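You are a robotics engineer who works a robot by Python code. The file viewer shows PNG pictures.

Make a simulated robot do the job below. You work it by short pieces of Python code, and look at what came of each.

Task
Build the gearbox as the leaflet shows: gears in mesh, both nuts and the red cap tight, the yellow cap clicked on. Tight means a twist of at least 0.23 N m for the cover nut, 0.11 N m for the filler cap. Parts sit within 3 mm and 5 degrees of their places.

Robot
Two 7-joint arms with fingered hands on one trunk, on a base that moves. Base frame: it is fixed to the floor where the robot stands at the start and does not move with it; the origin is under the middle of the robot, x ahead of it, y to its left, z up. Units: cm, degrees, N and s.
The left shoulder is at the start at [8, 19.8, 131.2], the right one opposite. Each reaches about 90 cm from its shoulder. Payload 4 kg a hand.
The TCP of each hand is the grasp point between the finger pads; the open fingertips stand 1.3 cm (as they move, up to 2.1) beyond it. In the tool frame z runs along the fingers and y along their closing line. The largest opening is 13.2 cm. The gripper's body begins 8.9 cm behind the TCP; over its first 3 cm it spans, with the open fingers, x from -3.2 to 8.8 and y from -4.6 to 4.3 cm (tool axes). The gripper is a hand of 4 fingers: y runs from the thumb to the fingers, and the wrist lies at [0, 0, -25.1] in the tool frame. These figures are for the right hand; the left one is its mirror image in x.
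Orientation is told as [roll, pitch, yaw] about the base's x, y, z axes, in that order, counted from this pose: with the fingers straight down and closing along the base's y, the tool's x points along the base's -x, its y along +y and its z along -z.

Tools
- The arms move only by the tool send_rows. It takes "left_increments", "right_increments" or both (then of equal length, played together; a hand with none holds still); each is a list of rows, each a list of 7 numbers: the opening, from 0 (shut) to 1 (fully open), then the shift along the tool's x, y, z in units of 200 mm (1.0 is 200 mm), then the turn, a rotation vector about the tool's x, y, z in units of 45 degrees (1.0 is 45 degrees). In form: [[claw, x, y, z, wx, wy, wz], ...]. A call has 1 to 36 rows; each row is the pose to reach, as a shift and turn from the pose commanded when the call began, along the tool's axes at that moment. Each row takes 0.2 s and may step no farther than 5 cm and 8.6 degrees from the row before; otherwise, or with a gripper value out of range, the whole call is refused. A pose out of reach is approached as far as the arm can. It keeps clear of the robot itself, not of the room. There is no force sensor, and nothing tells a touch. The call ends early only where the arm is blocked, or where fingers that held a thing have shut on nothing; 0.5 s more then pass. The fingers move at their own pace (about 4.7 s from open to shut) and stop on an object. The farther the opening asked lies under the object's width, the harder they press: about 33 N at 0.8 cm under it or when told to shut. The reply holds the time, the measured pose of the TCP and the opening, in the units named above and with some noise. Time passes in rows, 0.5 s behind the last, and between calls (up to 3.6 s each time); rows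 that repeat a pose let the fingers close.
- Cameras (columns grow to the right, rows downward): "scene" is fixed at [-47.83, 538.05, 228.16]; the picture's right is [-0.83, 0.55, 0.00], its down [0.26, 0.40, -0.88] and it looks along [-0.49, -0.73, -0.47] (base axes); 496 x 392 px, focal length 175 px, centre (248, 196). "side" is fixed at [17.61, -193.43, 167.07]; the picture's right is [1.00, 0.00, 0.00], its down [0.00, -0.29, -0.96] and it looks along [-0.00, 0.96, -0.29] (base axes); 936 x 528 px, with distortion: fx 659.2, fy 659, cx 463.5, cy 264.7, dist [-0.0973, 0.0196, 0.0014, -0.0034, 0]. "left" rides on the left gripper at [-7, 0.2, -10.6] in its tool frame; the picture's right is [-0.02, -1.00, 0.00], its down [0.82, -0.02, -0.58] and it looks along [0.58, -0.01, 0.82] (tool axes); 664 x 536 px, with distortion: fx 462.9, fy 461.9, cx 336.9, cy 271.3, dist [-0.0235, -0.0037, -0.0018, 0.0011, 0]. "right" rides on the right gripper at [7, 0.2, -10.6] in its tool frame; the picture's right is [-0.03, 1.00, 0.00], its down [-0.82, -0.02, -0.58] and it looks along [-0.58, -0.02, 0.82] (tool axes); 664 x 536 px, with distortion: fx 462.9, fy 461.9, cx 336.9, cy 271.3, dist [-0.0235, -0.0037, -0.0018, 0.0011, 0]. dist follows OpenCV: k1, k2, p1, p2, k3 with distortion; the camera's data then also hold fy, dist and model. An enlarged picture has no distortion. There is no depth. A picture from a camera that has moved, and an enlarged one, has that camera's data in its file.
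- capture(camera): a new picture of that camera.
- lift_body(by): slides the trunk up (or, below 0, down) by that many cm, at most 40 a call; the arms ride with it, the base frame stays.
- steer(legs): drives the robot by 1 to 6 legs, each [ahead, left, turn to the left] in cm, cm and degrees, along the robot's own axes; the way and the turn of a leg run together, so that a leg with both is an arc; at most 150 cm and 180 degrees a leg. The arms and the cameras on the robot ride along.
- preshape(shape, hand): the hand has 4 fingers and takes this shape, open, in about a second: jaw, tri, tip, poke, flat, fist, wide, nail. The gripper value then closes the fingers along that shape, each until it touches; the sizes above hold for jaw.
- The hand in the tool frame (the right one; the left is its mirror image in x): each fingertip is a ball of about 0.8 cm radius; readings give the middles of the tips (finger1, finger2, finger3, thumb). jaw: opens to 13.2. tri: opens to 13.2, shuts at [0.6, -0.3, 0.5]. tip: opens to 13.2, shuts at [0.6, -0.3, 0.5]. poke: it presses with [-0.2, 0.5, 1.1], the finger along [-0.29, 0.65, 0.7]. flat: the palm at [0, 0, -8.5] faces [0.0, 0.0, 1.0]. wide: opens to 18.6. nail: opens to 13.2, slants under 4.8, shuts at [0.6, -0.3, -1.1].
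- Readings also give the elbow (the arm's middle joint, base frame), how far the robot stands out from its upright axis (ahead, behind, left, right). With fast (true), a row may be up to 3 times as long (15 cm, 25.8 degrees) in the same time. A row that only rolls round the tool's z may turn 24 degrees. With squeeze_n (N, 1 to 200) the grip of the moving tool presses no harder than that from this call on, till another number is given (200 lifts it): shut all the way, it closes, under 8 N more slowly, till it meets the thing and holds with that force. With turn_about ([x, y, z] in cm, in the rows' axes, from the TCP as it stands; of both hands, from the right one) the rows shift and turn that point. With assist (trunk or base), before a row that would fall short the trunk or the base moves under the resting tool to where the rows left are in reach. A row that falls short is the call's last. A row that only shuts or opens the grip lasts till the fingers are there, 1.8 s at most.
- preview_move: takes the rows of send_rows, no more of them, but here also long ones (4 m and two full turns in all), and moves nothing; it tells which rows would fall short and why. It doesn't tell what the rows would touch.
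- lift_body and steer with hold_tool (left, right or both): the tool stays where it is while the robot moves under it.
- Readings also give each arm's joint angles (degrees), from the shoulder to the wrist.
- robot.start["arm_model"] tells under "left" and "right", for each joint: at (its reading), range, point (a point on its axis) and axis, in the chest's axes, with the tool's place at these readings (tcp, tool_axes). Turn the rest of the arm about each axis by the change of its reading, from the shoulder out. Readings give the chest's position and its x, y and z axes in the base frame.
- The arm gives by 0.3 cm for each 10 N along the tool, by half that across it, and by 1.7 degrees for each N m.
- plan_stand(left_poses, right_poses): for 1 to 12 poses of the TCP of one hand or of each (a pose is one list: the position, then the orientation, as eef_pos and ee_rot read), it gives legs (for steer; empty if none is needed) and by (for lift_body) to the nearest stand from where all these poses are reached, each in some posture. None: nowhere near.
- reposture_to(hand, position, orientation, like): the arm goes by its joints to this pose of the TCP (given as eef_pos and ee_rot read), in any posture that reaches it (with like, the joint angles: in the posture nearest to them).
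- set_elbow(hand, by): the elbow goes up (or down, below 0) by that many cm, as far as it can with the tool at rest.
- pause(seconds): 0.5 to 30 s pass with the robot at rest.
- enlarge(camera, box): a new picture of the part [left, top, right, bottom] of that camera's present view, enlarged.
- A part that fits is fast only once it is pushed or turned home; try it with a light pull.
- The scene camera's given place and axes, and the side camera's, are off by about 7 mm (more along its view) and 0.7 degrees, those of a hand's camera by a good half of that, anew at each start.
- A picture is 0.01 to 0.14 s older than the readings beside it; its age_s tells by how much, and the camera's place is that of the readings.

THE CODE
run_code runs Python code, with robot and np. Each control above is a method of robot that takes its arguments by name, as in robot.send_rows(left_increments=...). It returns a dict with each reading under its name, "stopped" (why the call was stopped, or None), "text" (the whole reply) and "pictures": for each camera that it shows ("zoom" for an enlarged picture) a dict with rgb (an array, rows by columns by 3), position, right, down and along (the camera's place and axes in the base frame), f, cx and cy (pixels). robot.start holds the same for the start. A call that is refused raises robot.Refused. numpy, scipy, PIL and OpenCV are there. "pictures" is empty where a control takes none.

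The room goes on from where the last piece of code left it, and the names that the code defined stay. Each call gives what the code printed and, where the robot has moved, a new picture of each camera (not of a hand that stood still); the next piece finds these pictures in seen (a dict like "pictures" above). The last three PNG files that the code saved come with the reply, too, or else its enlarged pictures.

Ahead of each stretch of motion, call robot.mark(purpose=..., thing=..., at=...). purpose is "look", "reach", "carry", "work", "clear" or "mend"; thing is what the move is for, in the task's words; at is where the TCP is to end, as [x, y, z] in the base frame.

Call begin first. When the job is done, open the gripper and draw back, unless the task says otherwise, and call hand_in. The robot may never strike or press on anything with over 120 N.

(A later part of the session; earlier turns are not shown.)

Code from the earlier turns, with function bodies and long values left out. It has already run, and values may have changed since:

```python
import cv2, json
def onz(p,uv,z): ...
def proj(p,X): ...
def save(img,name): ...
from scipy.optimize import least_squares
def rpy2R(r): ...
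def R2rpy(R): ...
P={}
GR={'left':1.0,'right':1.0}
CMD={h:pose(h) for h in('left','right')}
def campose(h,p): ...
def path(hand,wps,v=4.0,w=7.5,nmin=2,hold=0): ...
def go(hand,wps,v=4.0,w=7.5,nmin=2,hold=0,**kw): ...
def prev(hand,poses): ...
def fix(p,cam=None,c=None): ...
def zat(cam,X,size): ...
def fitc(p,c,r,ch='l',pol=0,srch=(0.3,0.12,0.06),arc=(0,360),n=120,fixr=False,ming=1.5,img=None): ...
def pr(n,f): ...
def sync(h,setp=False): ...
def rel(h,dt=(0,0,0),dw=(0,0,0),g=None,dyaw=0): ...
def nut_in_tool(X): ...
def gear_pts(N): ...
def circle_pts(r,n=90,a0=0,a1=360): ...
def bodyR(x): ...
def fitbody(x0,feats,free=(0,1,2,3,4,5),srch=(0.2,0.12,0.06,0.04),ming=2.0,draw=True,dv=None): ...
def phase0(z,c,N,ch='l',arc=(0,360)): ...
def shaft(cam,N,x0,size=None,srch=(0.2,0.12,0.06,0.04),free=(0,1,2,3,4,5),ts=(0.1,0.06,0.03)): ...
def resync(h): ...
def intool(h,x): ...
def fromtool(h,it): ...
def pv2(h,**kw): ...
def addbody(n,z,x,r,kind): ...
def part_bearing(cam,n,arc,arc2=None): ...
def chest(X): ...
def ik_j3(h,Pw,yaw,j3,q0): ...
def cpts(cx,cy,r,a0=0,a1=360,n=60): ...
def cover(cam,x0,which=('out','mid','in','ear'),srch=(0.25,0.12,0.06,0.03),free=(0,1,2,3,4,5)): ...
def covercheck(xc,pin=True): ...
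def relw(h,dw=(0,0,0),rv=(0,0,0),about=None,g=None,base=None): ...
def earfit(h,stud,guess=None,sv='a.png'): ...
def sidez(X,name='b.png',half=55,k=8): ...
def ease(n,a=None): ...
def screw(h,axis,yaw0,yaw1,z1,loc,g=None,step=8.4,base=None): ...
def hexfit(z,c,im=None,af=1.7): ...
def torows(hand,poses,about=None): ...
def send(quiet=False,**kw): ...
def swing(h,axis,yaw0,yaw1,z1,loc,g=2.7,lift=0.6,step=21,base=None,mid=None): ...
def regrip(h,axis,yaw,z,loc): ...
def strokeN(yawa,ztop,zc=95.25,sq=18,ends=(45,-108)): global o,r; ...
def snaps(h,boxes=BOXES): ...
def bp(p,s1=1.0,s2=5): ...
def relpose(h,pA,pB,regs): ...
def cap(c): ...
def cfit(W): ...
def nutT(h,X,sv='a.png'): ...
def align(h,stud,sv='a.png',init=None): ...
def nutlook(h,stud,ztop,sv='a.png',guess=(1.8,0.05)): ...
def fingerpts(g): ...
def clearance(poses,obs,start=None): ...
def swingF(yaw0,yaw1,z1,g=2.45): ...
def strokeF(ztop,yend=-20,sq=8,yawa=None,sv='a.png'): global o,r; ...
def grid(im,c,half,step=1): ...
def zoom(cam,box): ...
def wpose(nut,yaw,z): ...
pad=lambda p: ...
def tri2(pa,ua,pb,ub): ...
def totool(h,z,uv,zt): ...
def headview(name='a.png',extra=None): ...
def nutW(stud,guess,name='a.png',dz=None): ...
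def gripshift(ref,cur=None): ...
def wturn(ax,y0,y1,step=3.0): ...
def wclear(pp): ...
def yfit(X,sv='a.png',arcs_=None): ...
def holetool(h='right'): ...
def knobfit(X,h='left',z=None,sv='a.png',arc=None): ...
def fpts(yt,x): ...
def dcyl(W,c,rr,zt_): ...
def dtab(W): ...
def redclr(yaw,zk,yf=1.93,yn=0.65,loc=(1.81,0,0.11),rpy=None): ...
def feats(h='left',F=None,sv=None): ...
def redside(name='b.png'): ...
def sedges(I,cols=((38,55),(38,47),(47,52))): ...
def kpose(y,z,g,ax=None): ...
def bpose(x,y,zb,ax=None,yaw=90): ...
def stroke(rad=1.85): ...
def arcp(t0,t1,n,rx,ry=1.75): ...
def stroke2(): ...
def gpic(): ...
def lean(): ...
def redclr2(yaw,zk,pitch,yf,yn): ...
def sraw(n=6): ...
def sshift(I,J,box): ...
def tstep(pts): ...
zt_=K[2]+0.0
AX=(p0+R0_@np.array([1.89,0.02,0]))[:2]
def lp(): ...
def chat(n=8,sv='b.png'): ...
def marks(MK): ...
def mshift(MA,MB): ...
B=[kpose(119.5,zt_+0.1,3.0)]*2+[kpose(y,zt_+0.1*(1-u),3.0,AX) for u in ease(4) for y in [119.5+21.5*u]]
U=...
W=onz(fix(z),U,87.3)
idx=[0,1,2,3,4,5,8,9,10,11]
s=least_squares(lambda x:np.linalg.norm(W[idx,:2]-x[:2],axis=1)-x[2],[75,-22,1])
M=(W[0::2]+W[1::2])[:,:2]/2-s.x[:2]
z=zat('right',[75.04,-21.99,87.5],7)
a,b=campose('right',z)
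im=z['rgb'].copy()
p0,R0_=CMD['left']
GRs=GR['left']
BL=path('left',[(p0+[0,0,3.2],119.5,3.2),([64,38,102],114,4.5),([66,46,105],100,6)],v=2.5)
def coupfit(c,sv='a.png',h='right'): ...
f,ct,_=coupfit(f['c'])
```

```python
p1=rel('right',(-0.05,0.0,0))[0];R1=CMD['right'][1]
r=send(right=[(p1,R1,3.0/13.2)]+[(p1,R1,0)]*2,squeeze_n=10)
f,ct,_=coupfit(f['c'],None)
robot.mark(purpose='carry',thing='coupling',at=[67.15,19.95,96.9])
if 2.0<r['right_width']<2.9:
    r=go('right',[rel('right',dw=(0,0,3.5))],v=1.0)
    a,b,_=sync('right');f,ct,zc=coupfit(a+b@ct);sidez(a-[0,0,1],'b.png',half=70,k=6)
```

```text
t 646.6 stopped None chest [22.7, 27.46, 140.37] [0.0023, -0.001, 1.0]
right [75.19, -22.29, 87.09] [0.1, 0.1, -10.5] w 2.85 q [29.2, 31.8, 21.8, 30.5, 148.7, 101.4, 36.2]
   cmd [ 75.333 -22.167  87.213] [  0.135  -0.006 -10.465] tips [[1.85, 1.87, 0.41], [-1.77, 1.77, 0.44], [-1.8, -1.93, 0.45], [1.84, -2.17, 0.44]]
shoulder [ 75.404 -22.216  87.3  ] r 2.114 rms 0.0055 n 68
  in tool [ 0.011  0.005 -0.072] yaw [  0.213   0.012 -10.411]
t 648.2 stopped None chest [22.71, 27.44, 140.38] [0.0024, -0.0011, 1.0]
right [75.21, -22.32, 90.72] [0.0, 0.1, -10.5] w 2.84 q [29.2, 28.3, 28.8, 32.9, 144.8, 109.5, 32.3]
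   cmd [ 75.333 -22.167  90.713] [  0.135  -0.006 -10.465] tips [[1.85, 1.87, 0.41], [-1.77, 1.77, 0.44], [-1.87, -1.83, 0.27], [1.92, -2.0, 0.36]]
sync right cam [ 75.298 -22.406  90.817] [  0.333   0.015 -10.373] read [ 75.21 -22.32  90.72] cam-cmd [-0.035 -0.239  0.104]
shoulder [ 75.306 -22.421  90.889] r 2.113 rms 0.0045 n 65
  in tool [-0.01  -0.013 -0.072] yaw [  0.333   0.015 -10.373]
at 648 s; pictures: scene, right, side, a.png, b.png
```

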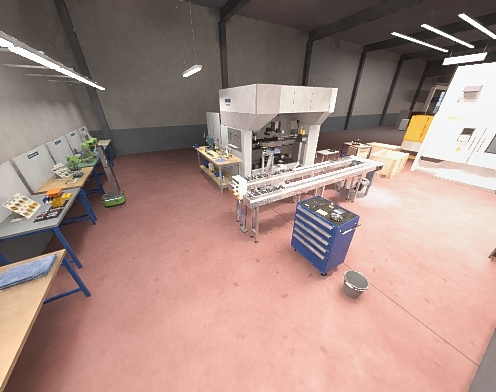

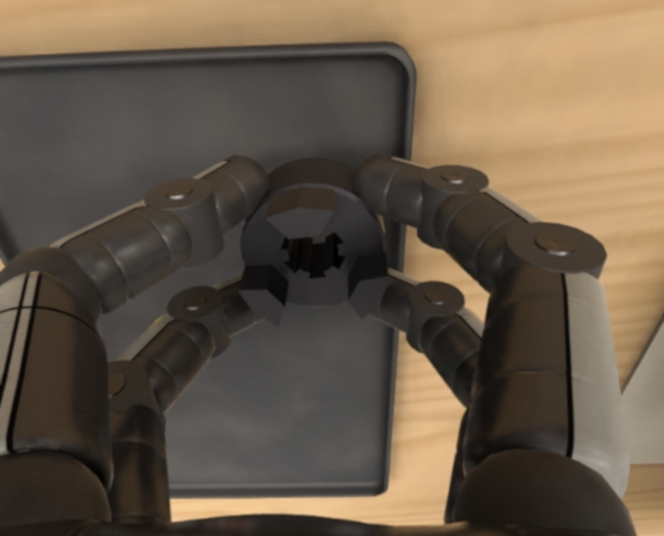

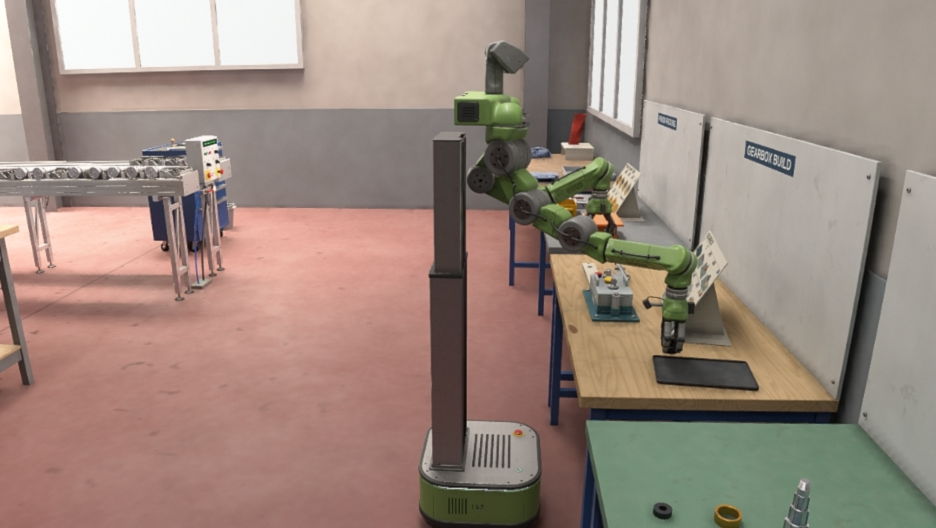

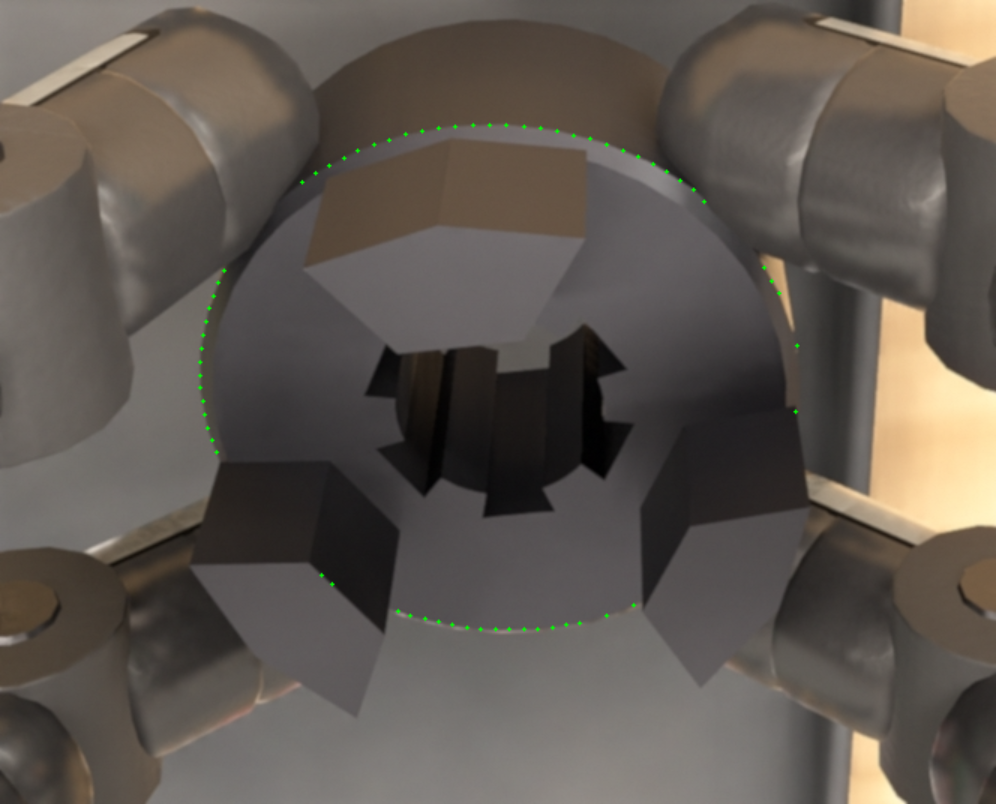

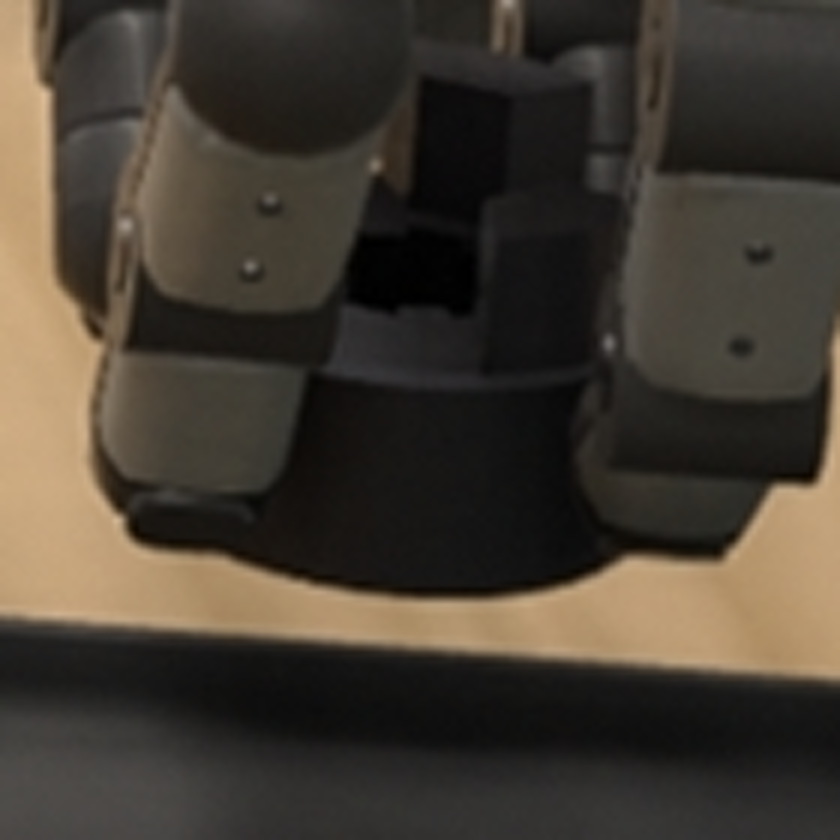

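```python
U=np.array([[482,517],[554,511],[606,479],[634,423],[627,370],[584,323],[388,345],[364,395],[376,449],[425,497]])/1.5
a,b=campose('right',zc);W=totool('right',zc,U,ct[2]-0.1);s=least_squares(lambda x:np.linalg.norm(W[:,:2]-x[:2],axis=1)-x[2],[0,0,1]);print('bore in tool',s.x)
M=np.c_[(W[0::2]+W[1::2])[:,:2]/2-s.x[:2],np.zeros(5)]@rpy2R([0,0,0]).T;sl=(np.degrees(np.arctan2(M[:,1],M[:,0]))+30)%60-30;print('slot - yaw',sl,sl.mean())
zl=P['splL'];im=zl['rgb'].copy();c0=np.ravel(onz(fix(zl),np.array([[411,432]])/1.3,97.5));fs=fitc(zl,c0,0.6,'l',0,srch=(0.06,0.04,0.03),img=im);pr('shaft top',fs)
# near tooth: compare with the shaft axis in the picture
for th in (82,84,86,88,90):
    X=fs['c']+np.array([[0.88*np.cos(np.radians(th)),0.88*np.sin(np.radians(th)),-0.5]]);print(th,np.ravel(proj(fix(zl),X))*1.3,'seen',(433,345))
YC=26.5-sl.mean();OS=np.array([67.19,19.95])
B=path('right',[([74.6,-18,95.5],-8,None),([70.3,4,100.6],10,None),([67.1,19.9,100.4],YC,None)],v=3.5);prev('right',B);print([np.round(x[0],1) for x in B[-8:]])
```

```text
bore in tool [-0.046 -0.006  0.947]
slot - yaw [4.756 6.356 3.894 6.468 4.204] 5.135667944215105
shaft top [66.992 20.161 97.5  ] r 0.595 rms 0.0033 n 106
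82 [439.813 334.895] seen (433, 345)
84 [436.709 334.318] seen (433, 345)
86 [433.577 333.801] seen (433, 345)
88 [430.423 333.344] seen (433, 345)
90 [427.248 332.947] seen (433, 345)
15 rows every row is in reach
right fingertips at the last pose, as now bent (base frame): [[64.7, 21.0, 99.9], [68.1, 22.2, 99.9], [69.4, 18.9, 100.0], [66.0, 17.4, 99.9]]
[array([ 71.3,  -0.8, 100.3]), array([ 70.6,   2.7, 100.6]), array([ 69.9,   6.1, 100.6]), array([ 69.2,   9.5, 100.6]), array([ 68.5,  13. , 100.6]), array([ 67.8,  16.4, 100.5]), array([ 67.3,  19. , 100.4]), array([ 67.1,  19.9, 100.4])]
at 648 s; pictures: scene, side
```

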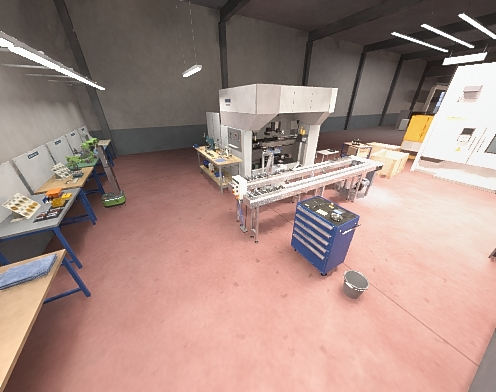

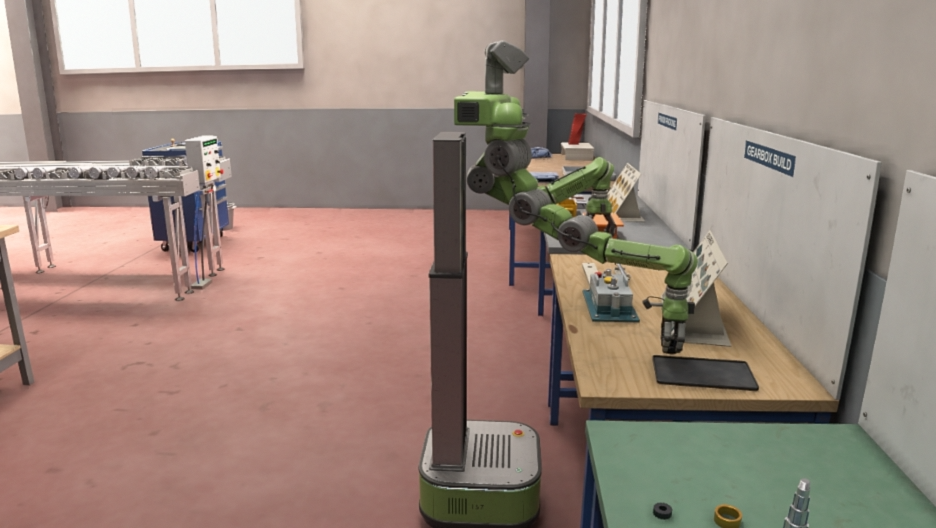

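```python
r=send(right=B)
a,b,_=sync('right');f,ct2,zc=coupfit(a+b@ct,None)
zb_=zat('right',[66.0,19.5,94.7],7);im=zb_['rgb'].copy();fb=fitc(zb_,[67.19,19.95,94.73],1.83,'l',-1,srch=(0.3,0.08,0.04),arc=(201-70,201+70),img=im);pr('boss',fb);print('boss in tool',b.T@(fb['c']-a));save(cv2.resize(im,None,fx=1.3,fy=1.3),'a.png')
sidez([67.19,19.95,97.8],'b.png',half=70,k=6)
zl=zat('left',[67.0,20.1,98],7);save(cv2.resize(zl['rgb'],None,fx=1.3,fy=1.3),'c.png')
```

```text
t 652.4 stopped None chest [22.64, 27.61, 140.48] [0.0018, 0.0002, 1.0]
right [66.85, 20.09, 100.4] [0.1, 0.0, 21.4] w 2.82 q [-22.3, -18.2, 69.5, 62.0, 118.9, 149.3, 25.9]
   cmd [ 67.1  19.9 100.4] [ 0.     0.    21.364] tips [[1.85, 1.87, 0.41], [-1.77, 1.77, 0.44], [-1.87, -1.83, 0.27], [1.92, -2.0, 0.36]]
sync right cam [ 67.01   20.045 100.534] [ 0.141 -0.039 21.572] read [ 66.85  20.09 100.4 ] cam-cmd [-0.09   0.145  0.134]
shoulder [ 67.036  20.061 100.606] r 2.112 rms 0.0047 n 69
  in tool [-0.03   0.006 -0.072] yaw [ 0.141 -0.039 21.572]
boss [67.253 19.909 94.73 ] r 1.896 rms 0.0028 n 120
boss in tool [-0.172 -0.23   5.804]
at 652 s; pictures: scene, right, side, a.png, b.png, c.png
```

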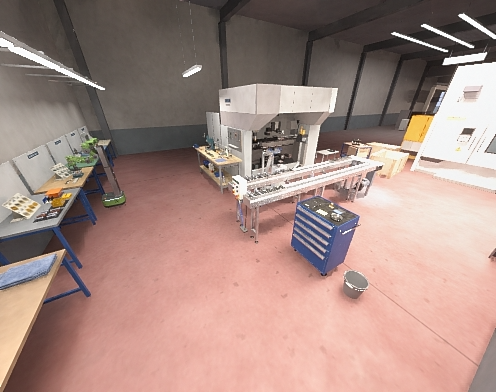

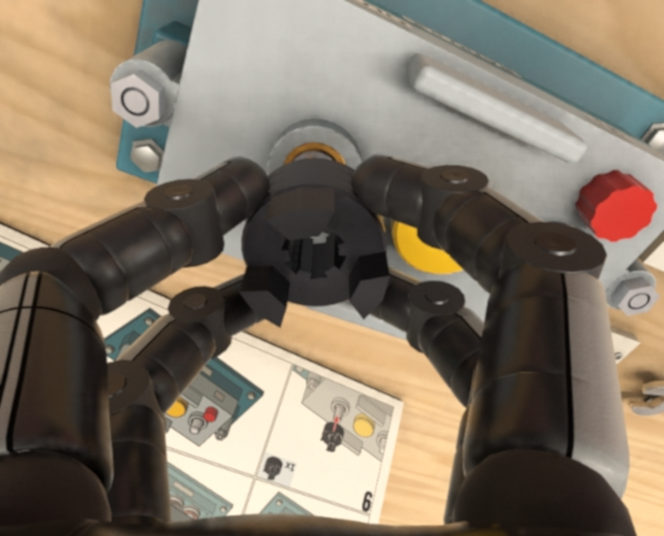

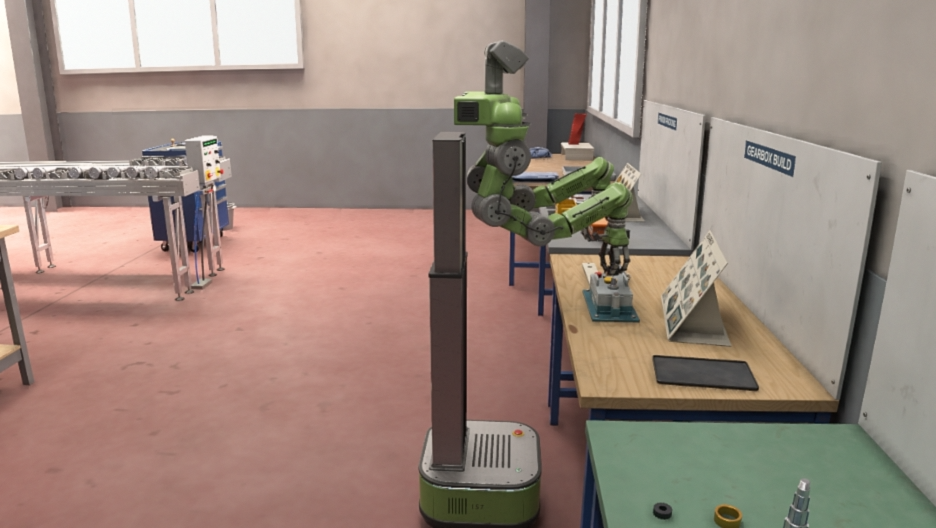

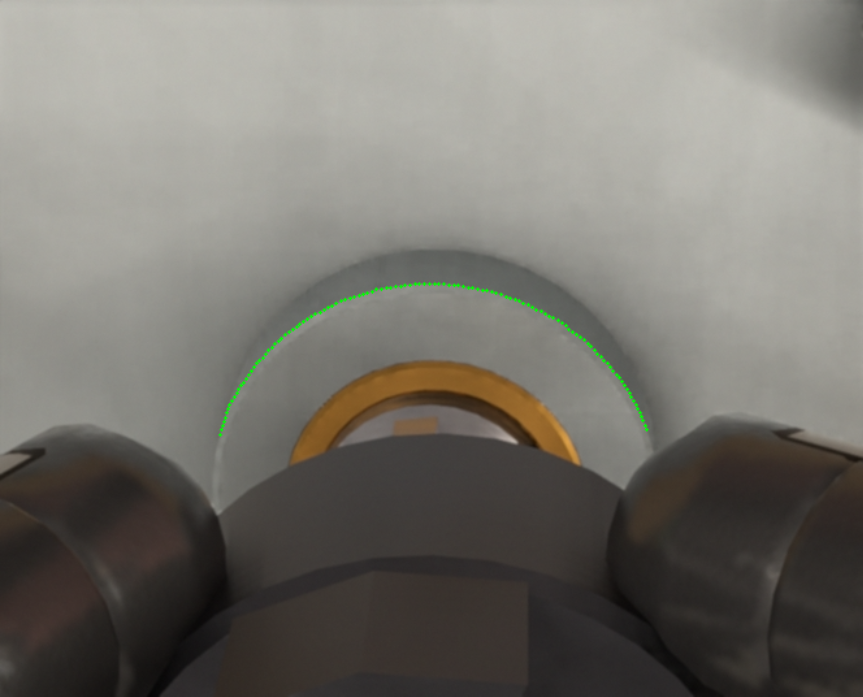

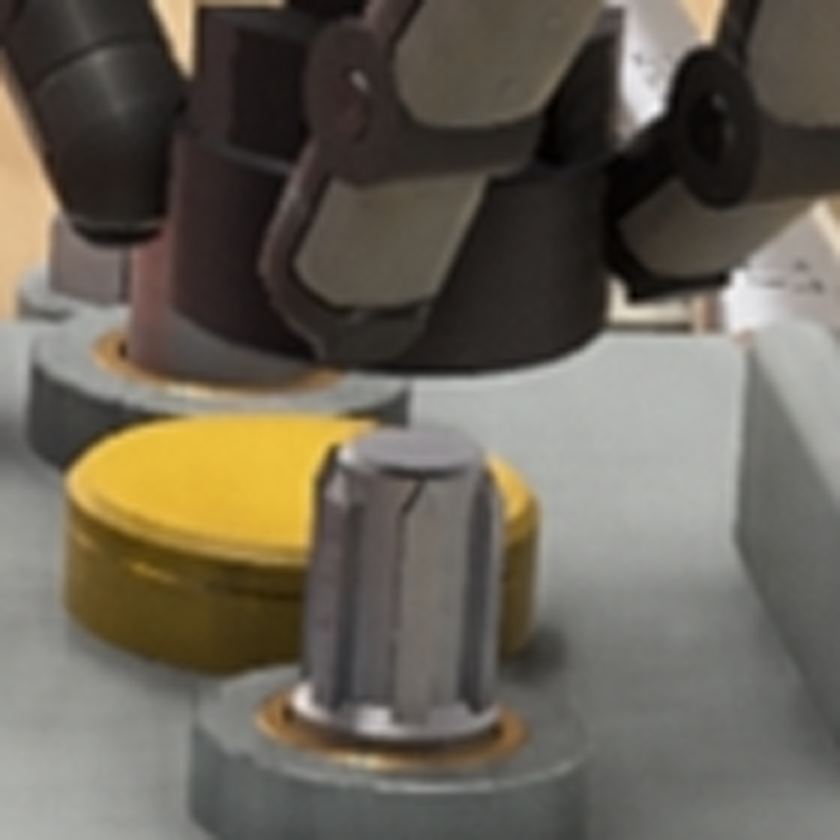

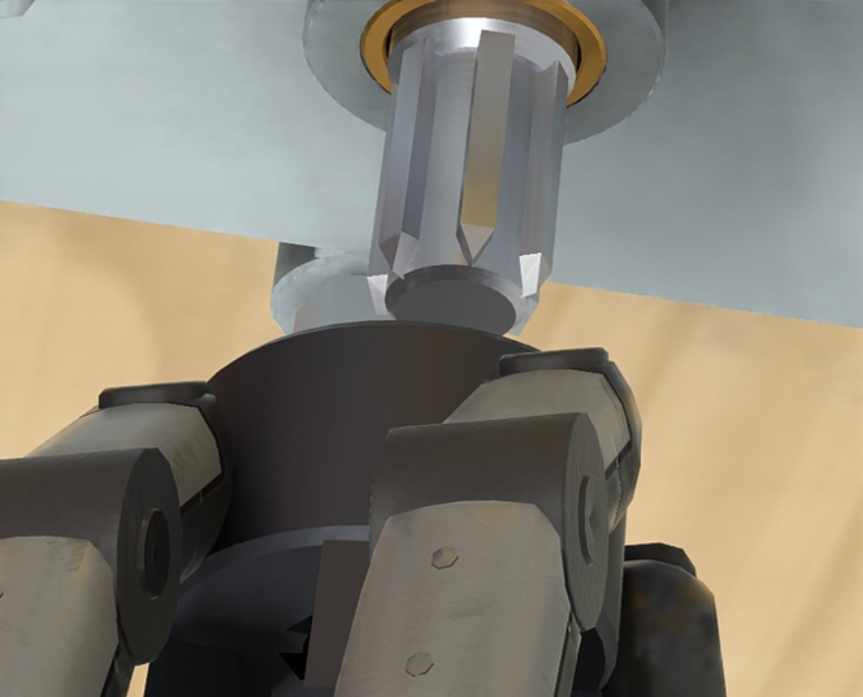

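```python
r=go('right',[rel('right',dw=(0.27,-0.16,-0.6),dyaw=-0.2),rel('right',dw=(0.27,-0.16,-1.15),dyaw=-0.2)],v=0.5)
def cview():
    a,b,_=sync('right');f,ct2,zc=coupfit(a+b@ct,None)
    zb_=zat('right',[65.7,19.4,94.7],7);im=zb_['rgb'].copy()
    try:
        fb=fitc(zb_,[67.22,19.93,94.73],1.896,'l',-1,srch=(0.3,0.08,0.04),arc=(201-55,201+55),img=im,fixr=True);pr('boss',fb);print('boss in tool',b.T@(fb['c']-a))
    except Exception as e: print(e)
    save(np.hstack([im,zc['rgb']]),'a.png')
    sidez([67.19,19.95,97.0],'b.png',half=70,k=6)
    zl=zat('left',[67.0,20.1,97],7);save(cv2.resize(zl['rgb'],None,fx=1.3,fy=1.3),'c.png')
cview()
```

```text
t 653.7 stopped None chest [22.64, 27.61, 140.48] [0.0018, 0.0002, 1.0]
right [67.3, 19.87, 99.14] [0.1, 0.1, 20.9] w 2.78 q [-21.8, -16.6, 65.9, 62.8, 120.8, 146.9, 28.0]
   cmd [67.37 19.74 99.25] [ 0.     0.    21.164] tips [[1.85, 1.87, 0.41], [-1.77, 1.77, 0.44], [-1.85, -1.87, 0.39], [1.92, -2.0, 0.36]]
sync right cam [67.311 19.88  99.162] [ 0.204  0.056 21.054] read [67.3  19.87 99.14] cam-cmd [-0.059  0.14  -0.088]
shoulder [67.334 19.884 99.235] r 2.100 rms 0.0095 n 76
  in tool [-0.023 -0.003 -0.072] yaw [ 0.204  0.056 21.054]
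boss [67.178 19.949 94.73 ] r 1.896 rms 0.0027 n 118
boss in tool [0.095 0.097 4.433]
at 654 s; pictures: scene, right, side, a.png, b.png, c.png
```

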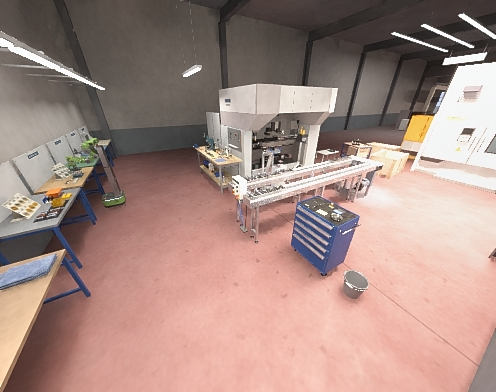

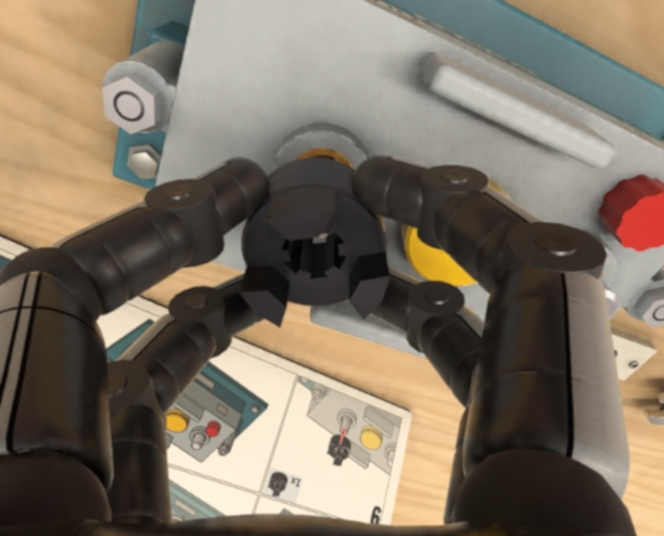

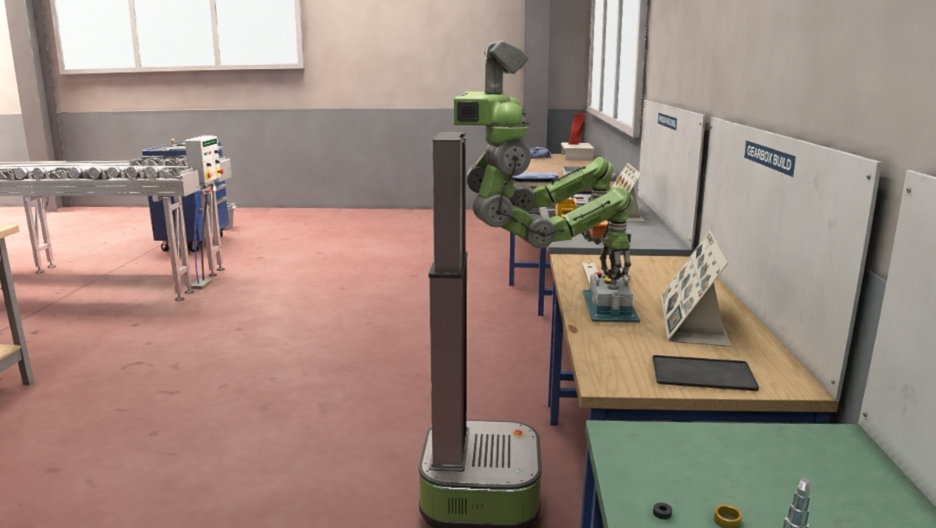

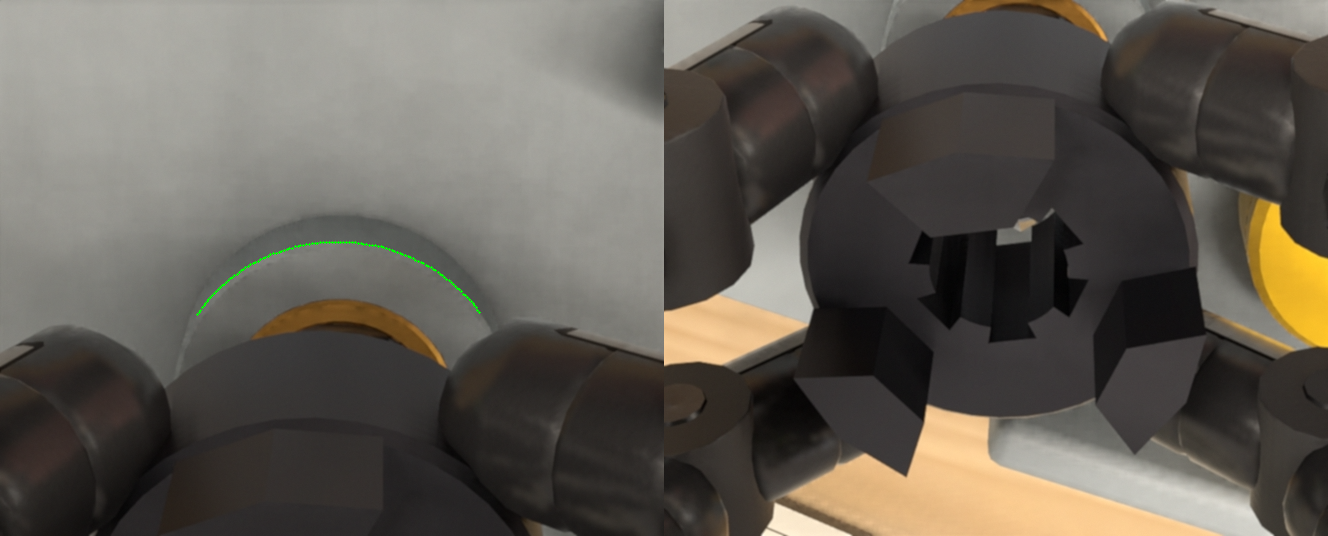

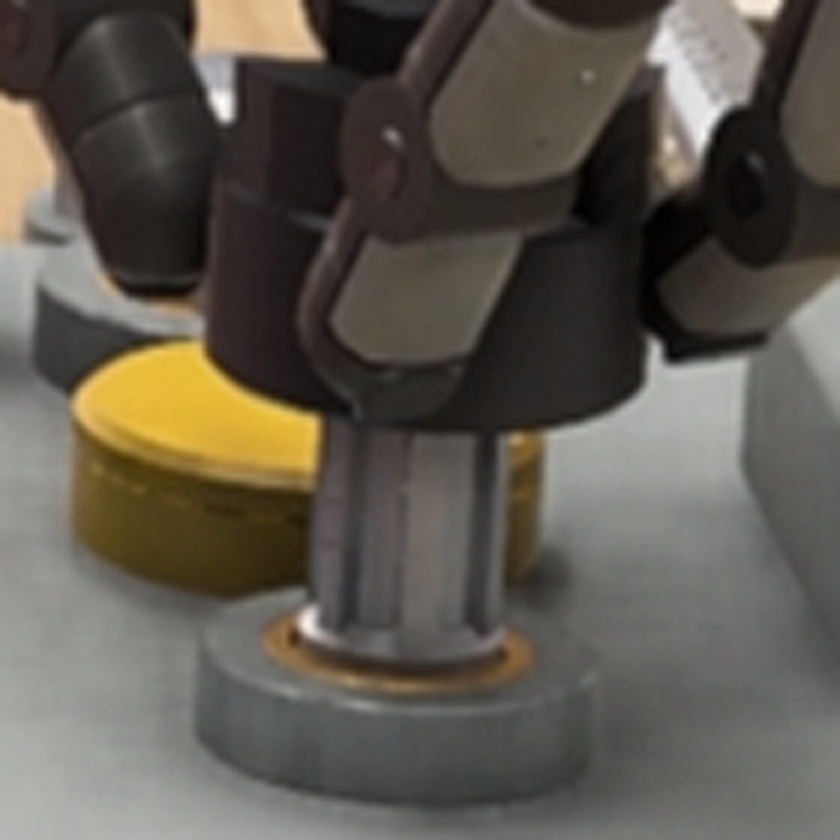

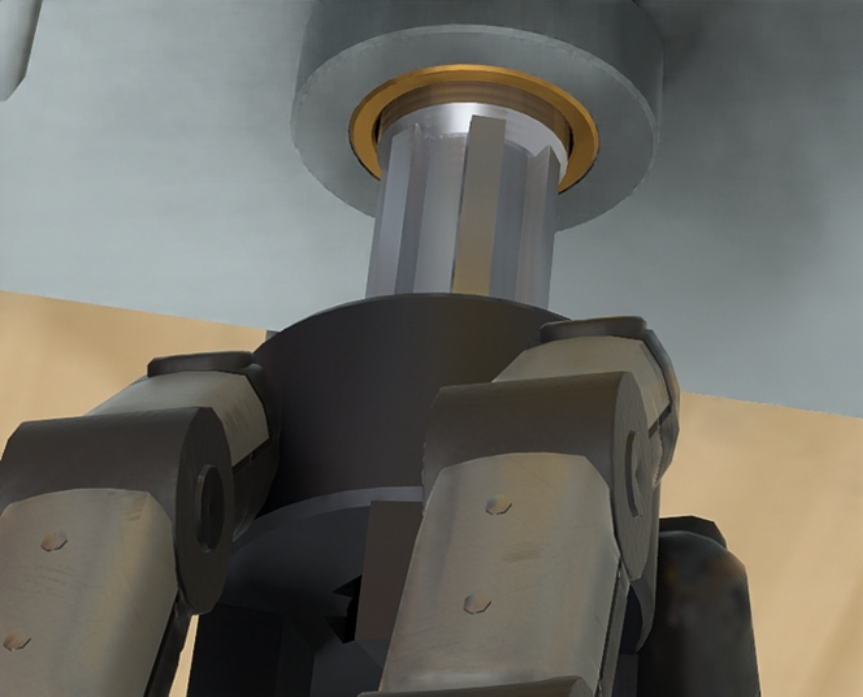

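```python
r=go('right',[rel('right',dw=(-0.07,0.04,-0.1)),rel('right',dw=(-0.07,0.04,-1.2))],v=0.25)
cview()
```

```text
t 655.6 stopped None chest [22.79, 27.7, 140.78] [0.0018, 0.0003, 1.0]
right [67.29, 19.81, 98.03] [0.1, 0.1, 20.9] w 2.78 q [-21.8, -16.4, 63.7, 63.2, 123.7, 143.2, 30.8]
   cmd [67.3  19.78 98.05] [ 0.     0.    21.164] tips [[1.85, 1.87, 0.41], [-1.77, 1.77, 0.44], [-1.73, -1.88, 0.31], [1.9, -1.96, 0.36]]
sync right cam [67.296 19.791 98.007] [ 0.167  0.099 21.06 ] read [67.29 19.81 98.03] cam-cmd [-0.004  0.011 -0.043]
shoulder [67.325 19.814 98.08 ] r 2.115 rms 0.0039 n 73
  in tool [-0.036  0.011 -0.072] yaw [ 0.167  0.099 21.06 ]
boss [67.213 19.87  94.73 ] r 1.896 rms 0.0023 n 98
boss in tool [0.043 0.094 3.278]
at 656 s; pictures: scene, right, side, a.png, b.png, c.png
```

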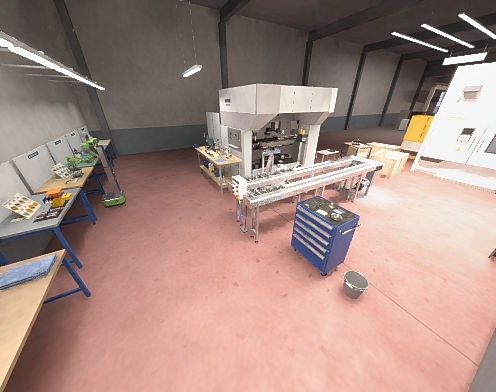

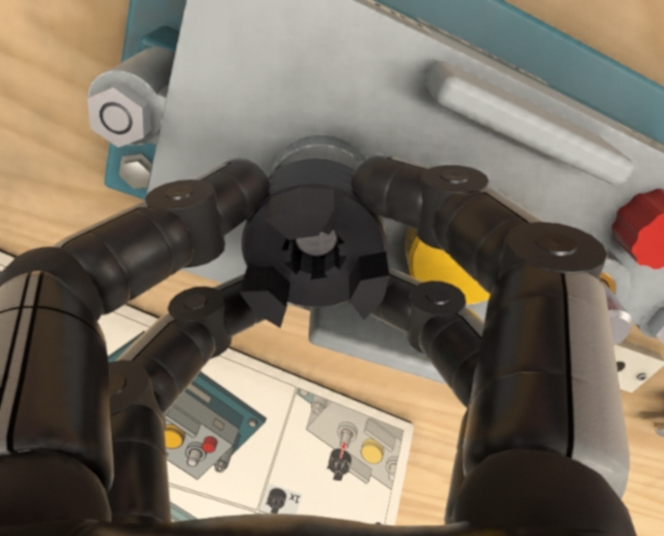

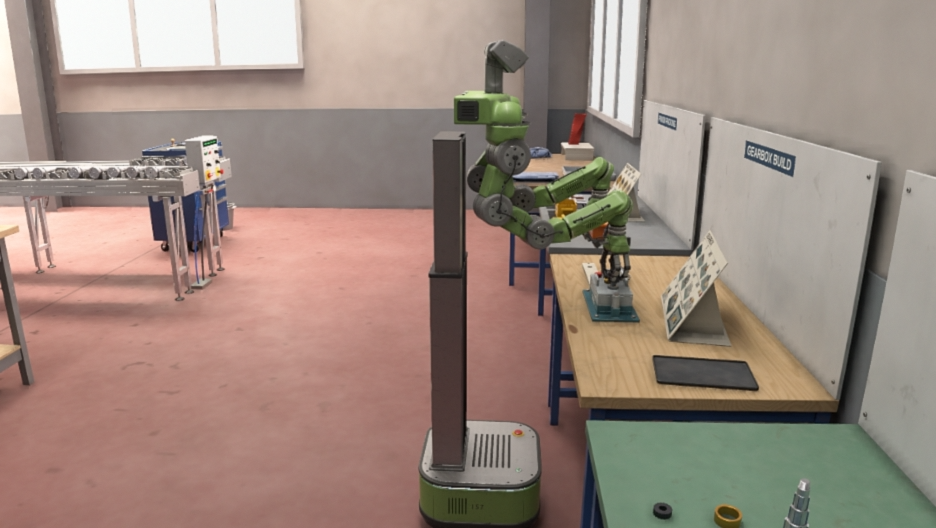

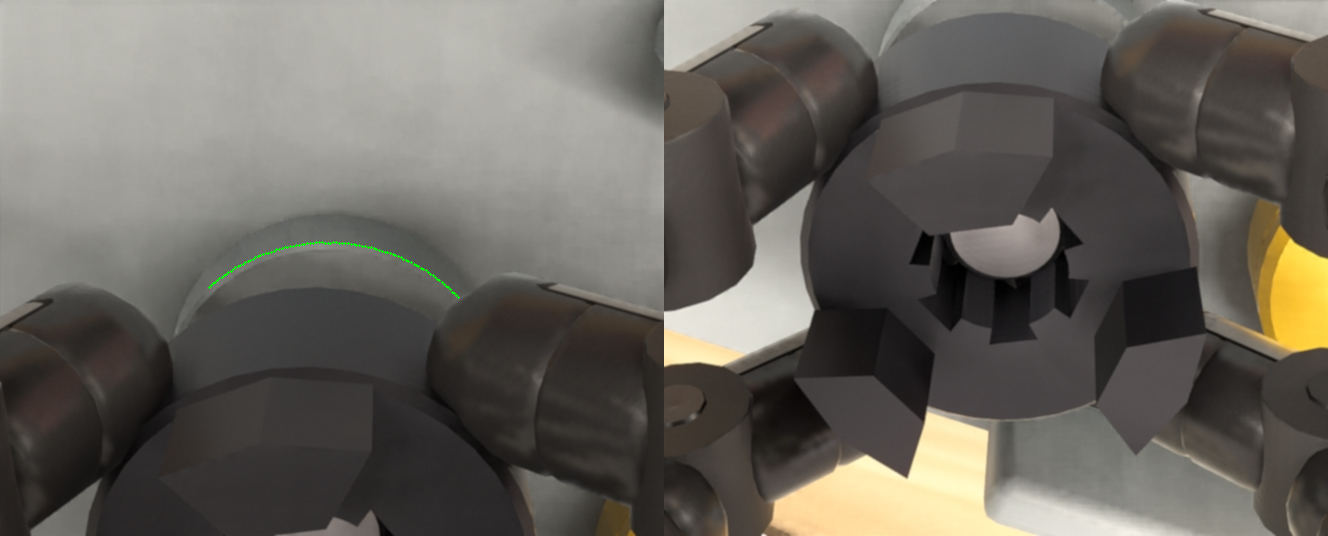

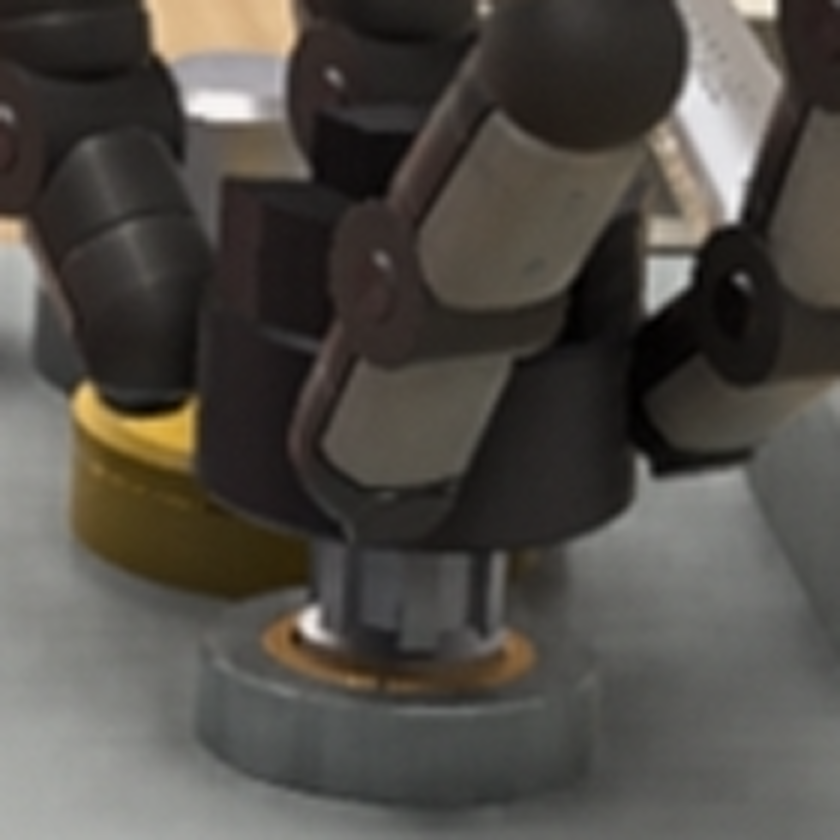

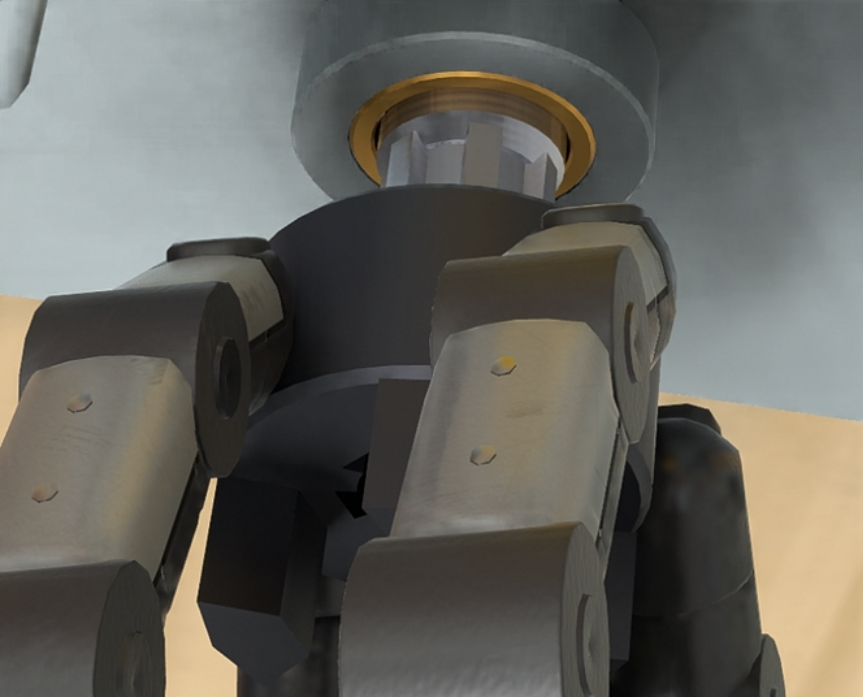

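```python
robot.mark(purpose='work',thing='coupling',at=[67.26,19.8,96.4])
r=go('right',[rel('right',dw=(-0.04,0.02,-1.7))],v=0.35)
cview()
```

```text
t 657.5 stopped None chest [22.58, 27.6, 140.71] [0.0013, 0.0001, 1.0]
right [67.17, 19.84, 96.57] [0.1, -0.2, 20.9] w 2.8 q [-21.9, -15.6, 60.4, 64.4, 125.9, 140.2, 33.2]
   cmd [67.26 19.8  96.35] [ 0.     0.    21.164] tips [[1.81, 1.78, 0.31], [-1.77, 1.77, 0.44], [-1.73, -1.88, 0.31], [1.9, -1.96, 0.36]]
sync right cam [67.278 19.704 96.609] [ 0.028 -0.078 21.019] read [67.17 19.84 96.57] cam-cmd [ 0.018 -0.096  0.259]
shoulder [67.371 19.722 96.682] r 2.131 rms 0.0044 n 77
  in tool [-0.094 -0.017 -0.072] yaw [ 0.028 -0.078 21.019]
boss [67.352 19.73  94.73 ] r 1.896 rms 0.0084 n 3
boss in tool [-0.076 -0.003  1.88 ]
at 658 s; pictures: scene, right, side, a.png, b.png, c.png
```

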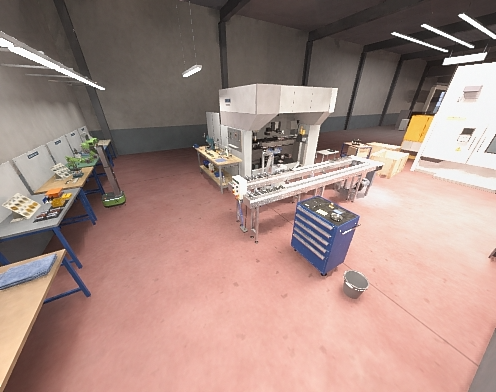

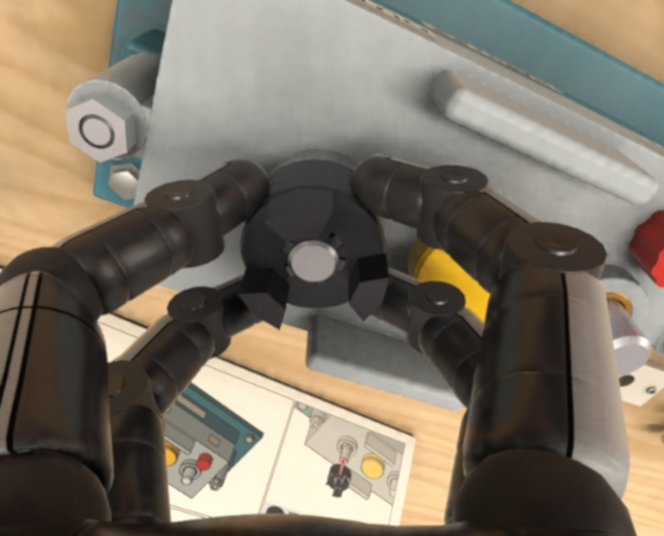

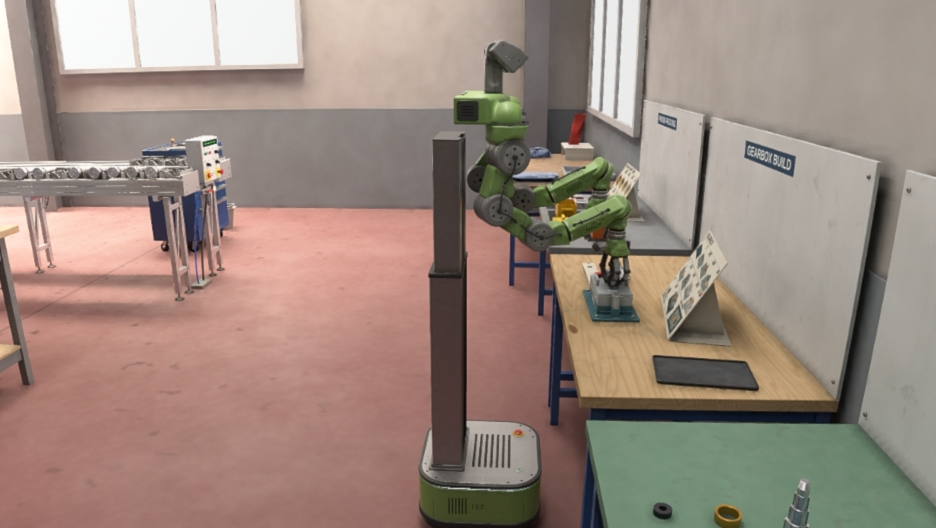

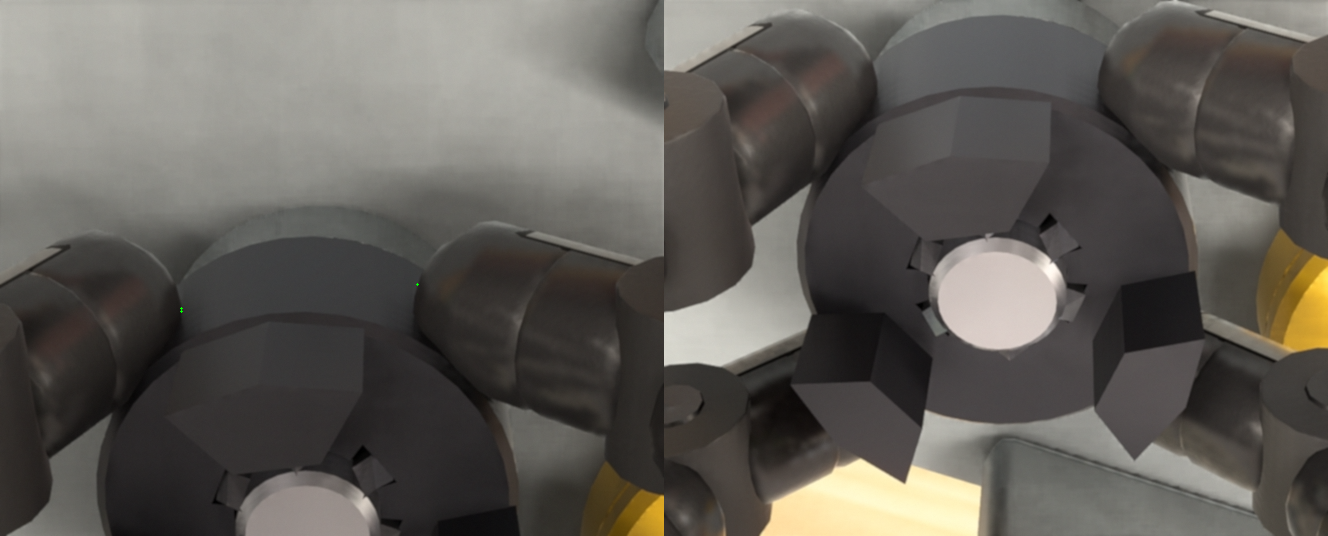

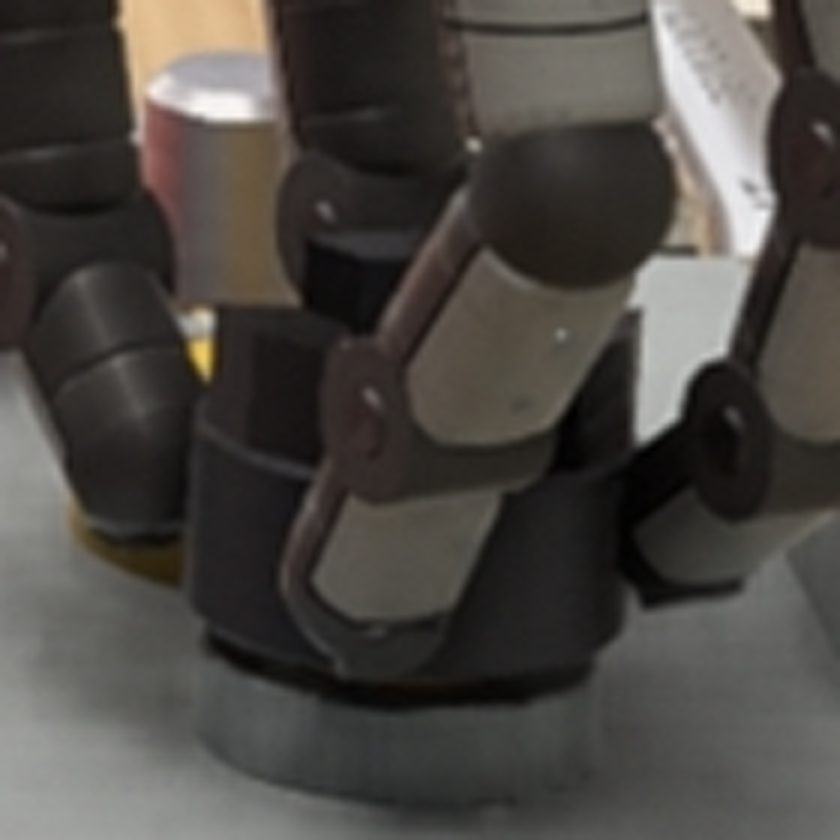

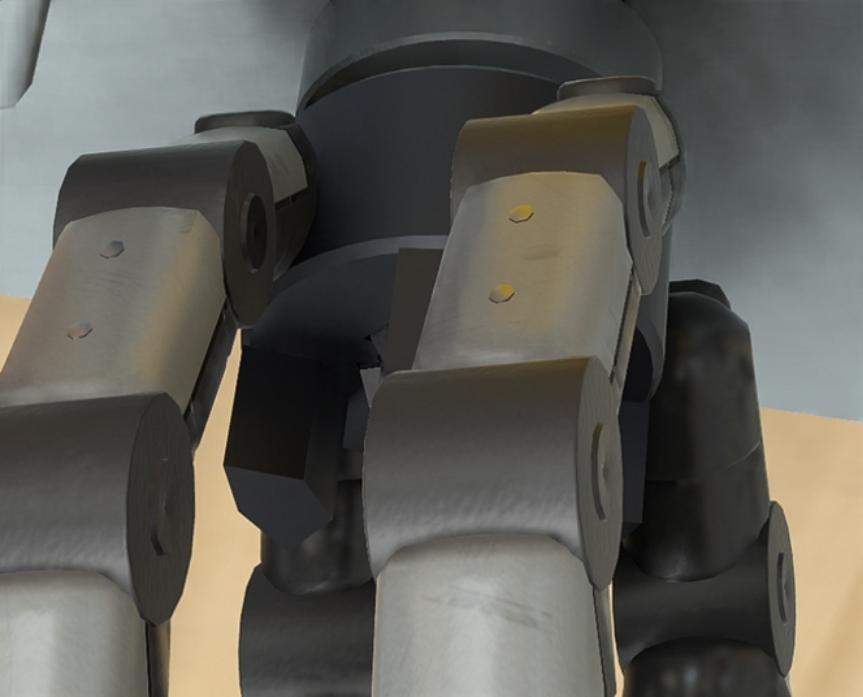

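```python
z1=zoom('left',[430,400,550,497]);z2=zoom('right',[280,400,420,513]);z3=zoom('right',[140,390,280,503])
save(np.hstack([np.rot90(z1['rgb'],2),np.rot90(z2['rgb'],2),np.rot90(z3['rgb'],2)]).copy(),'a.png')
print([k for k in P if k.startswith('L1')]);save(P['L1l']['rgb'],'b.png')
```

```text
['L1', 'L1h', 'L1s', 'L1l', 'L1c']
at 658 s; pictures: a.png, b.png
```

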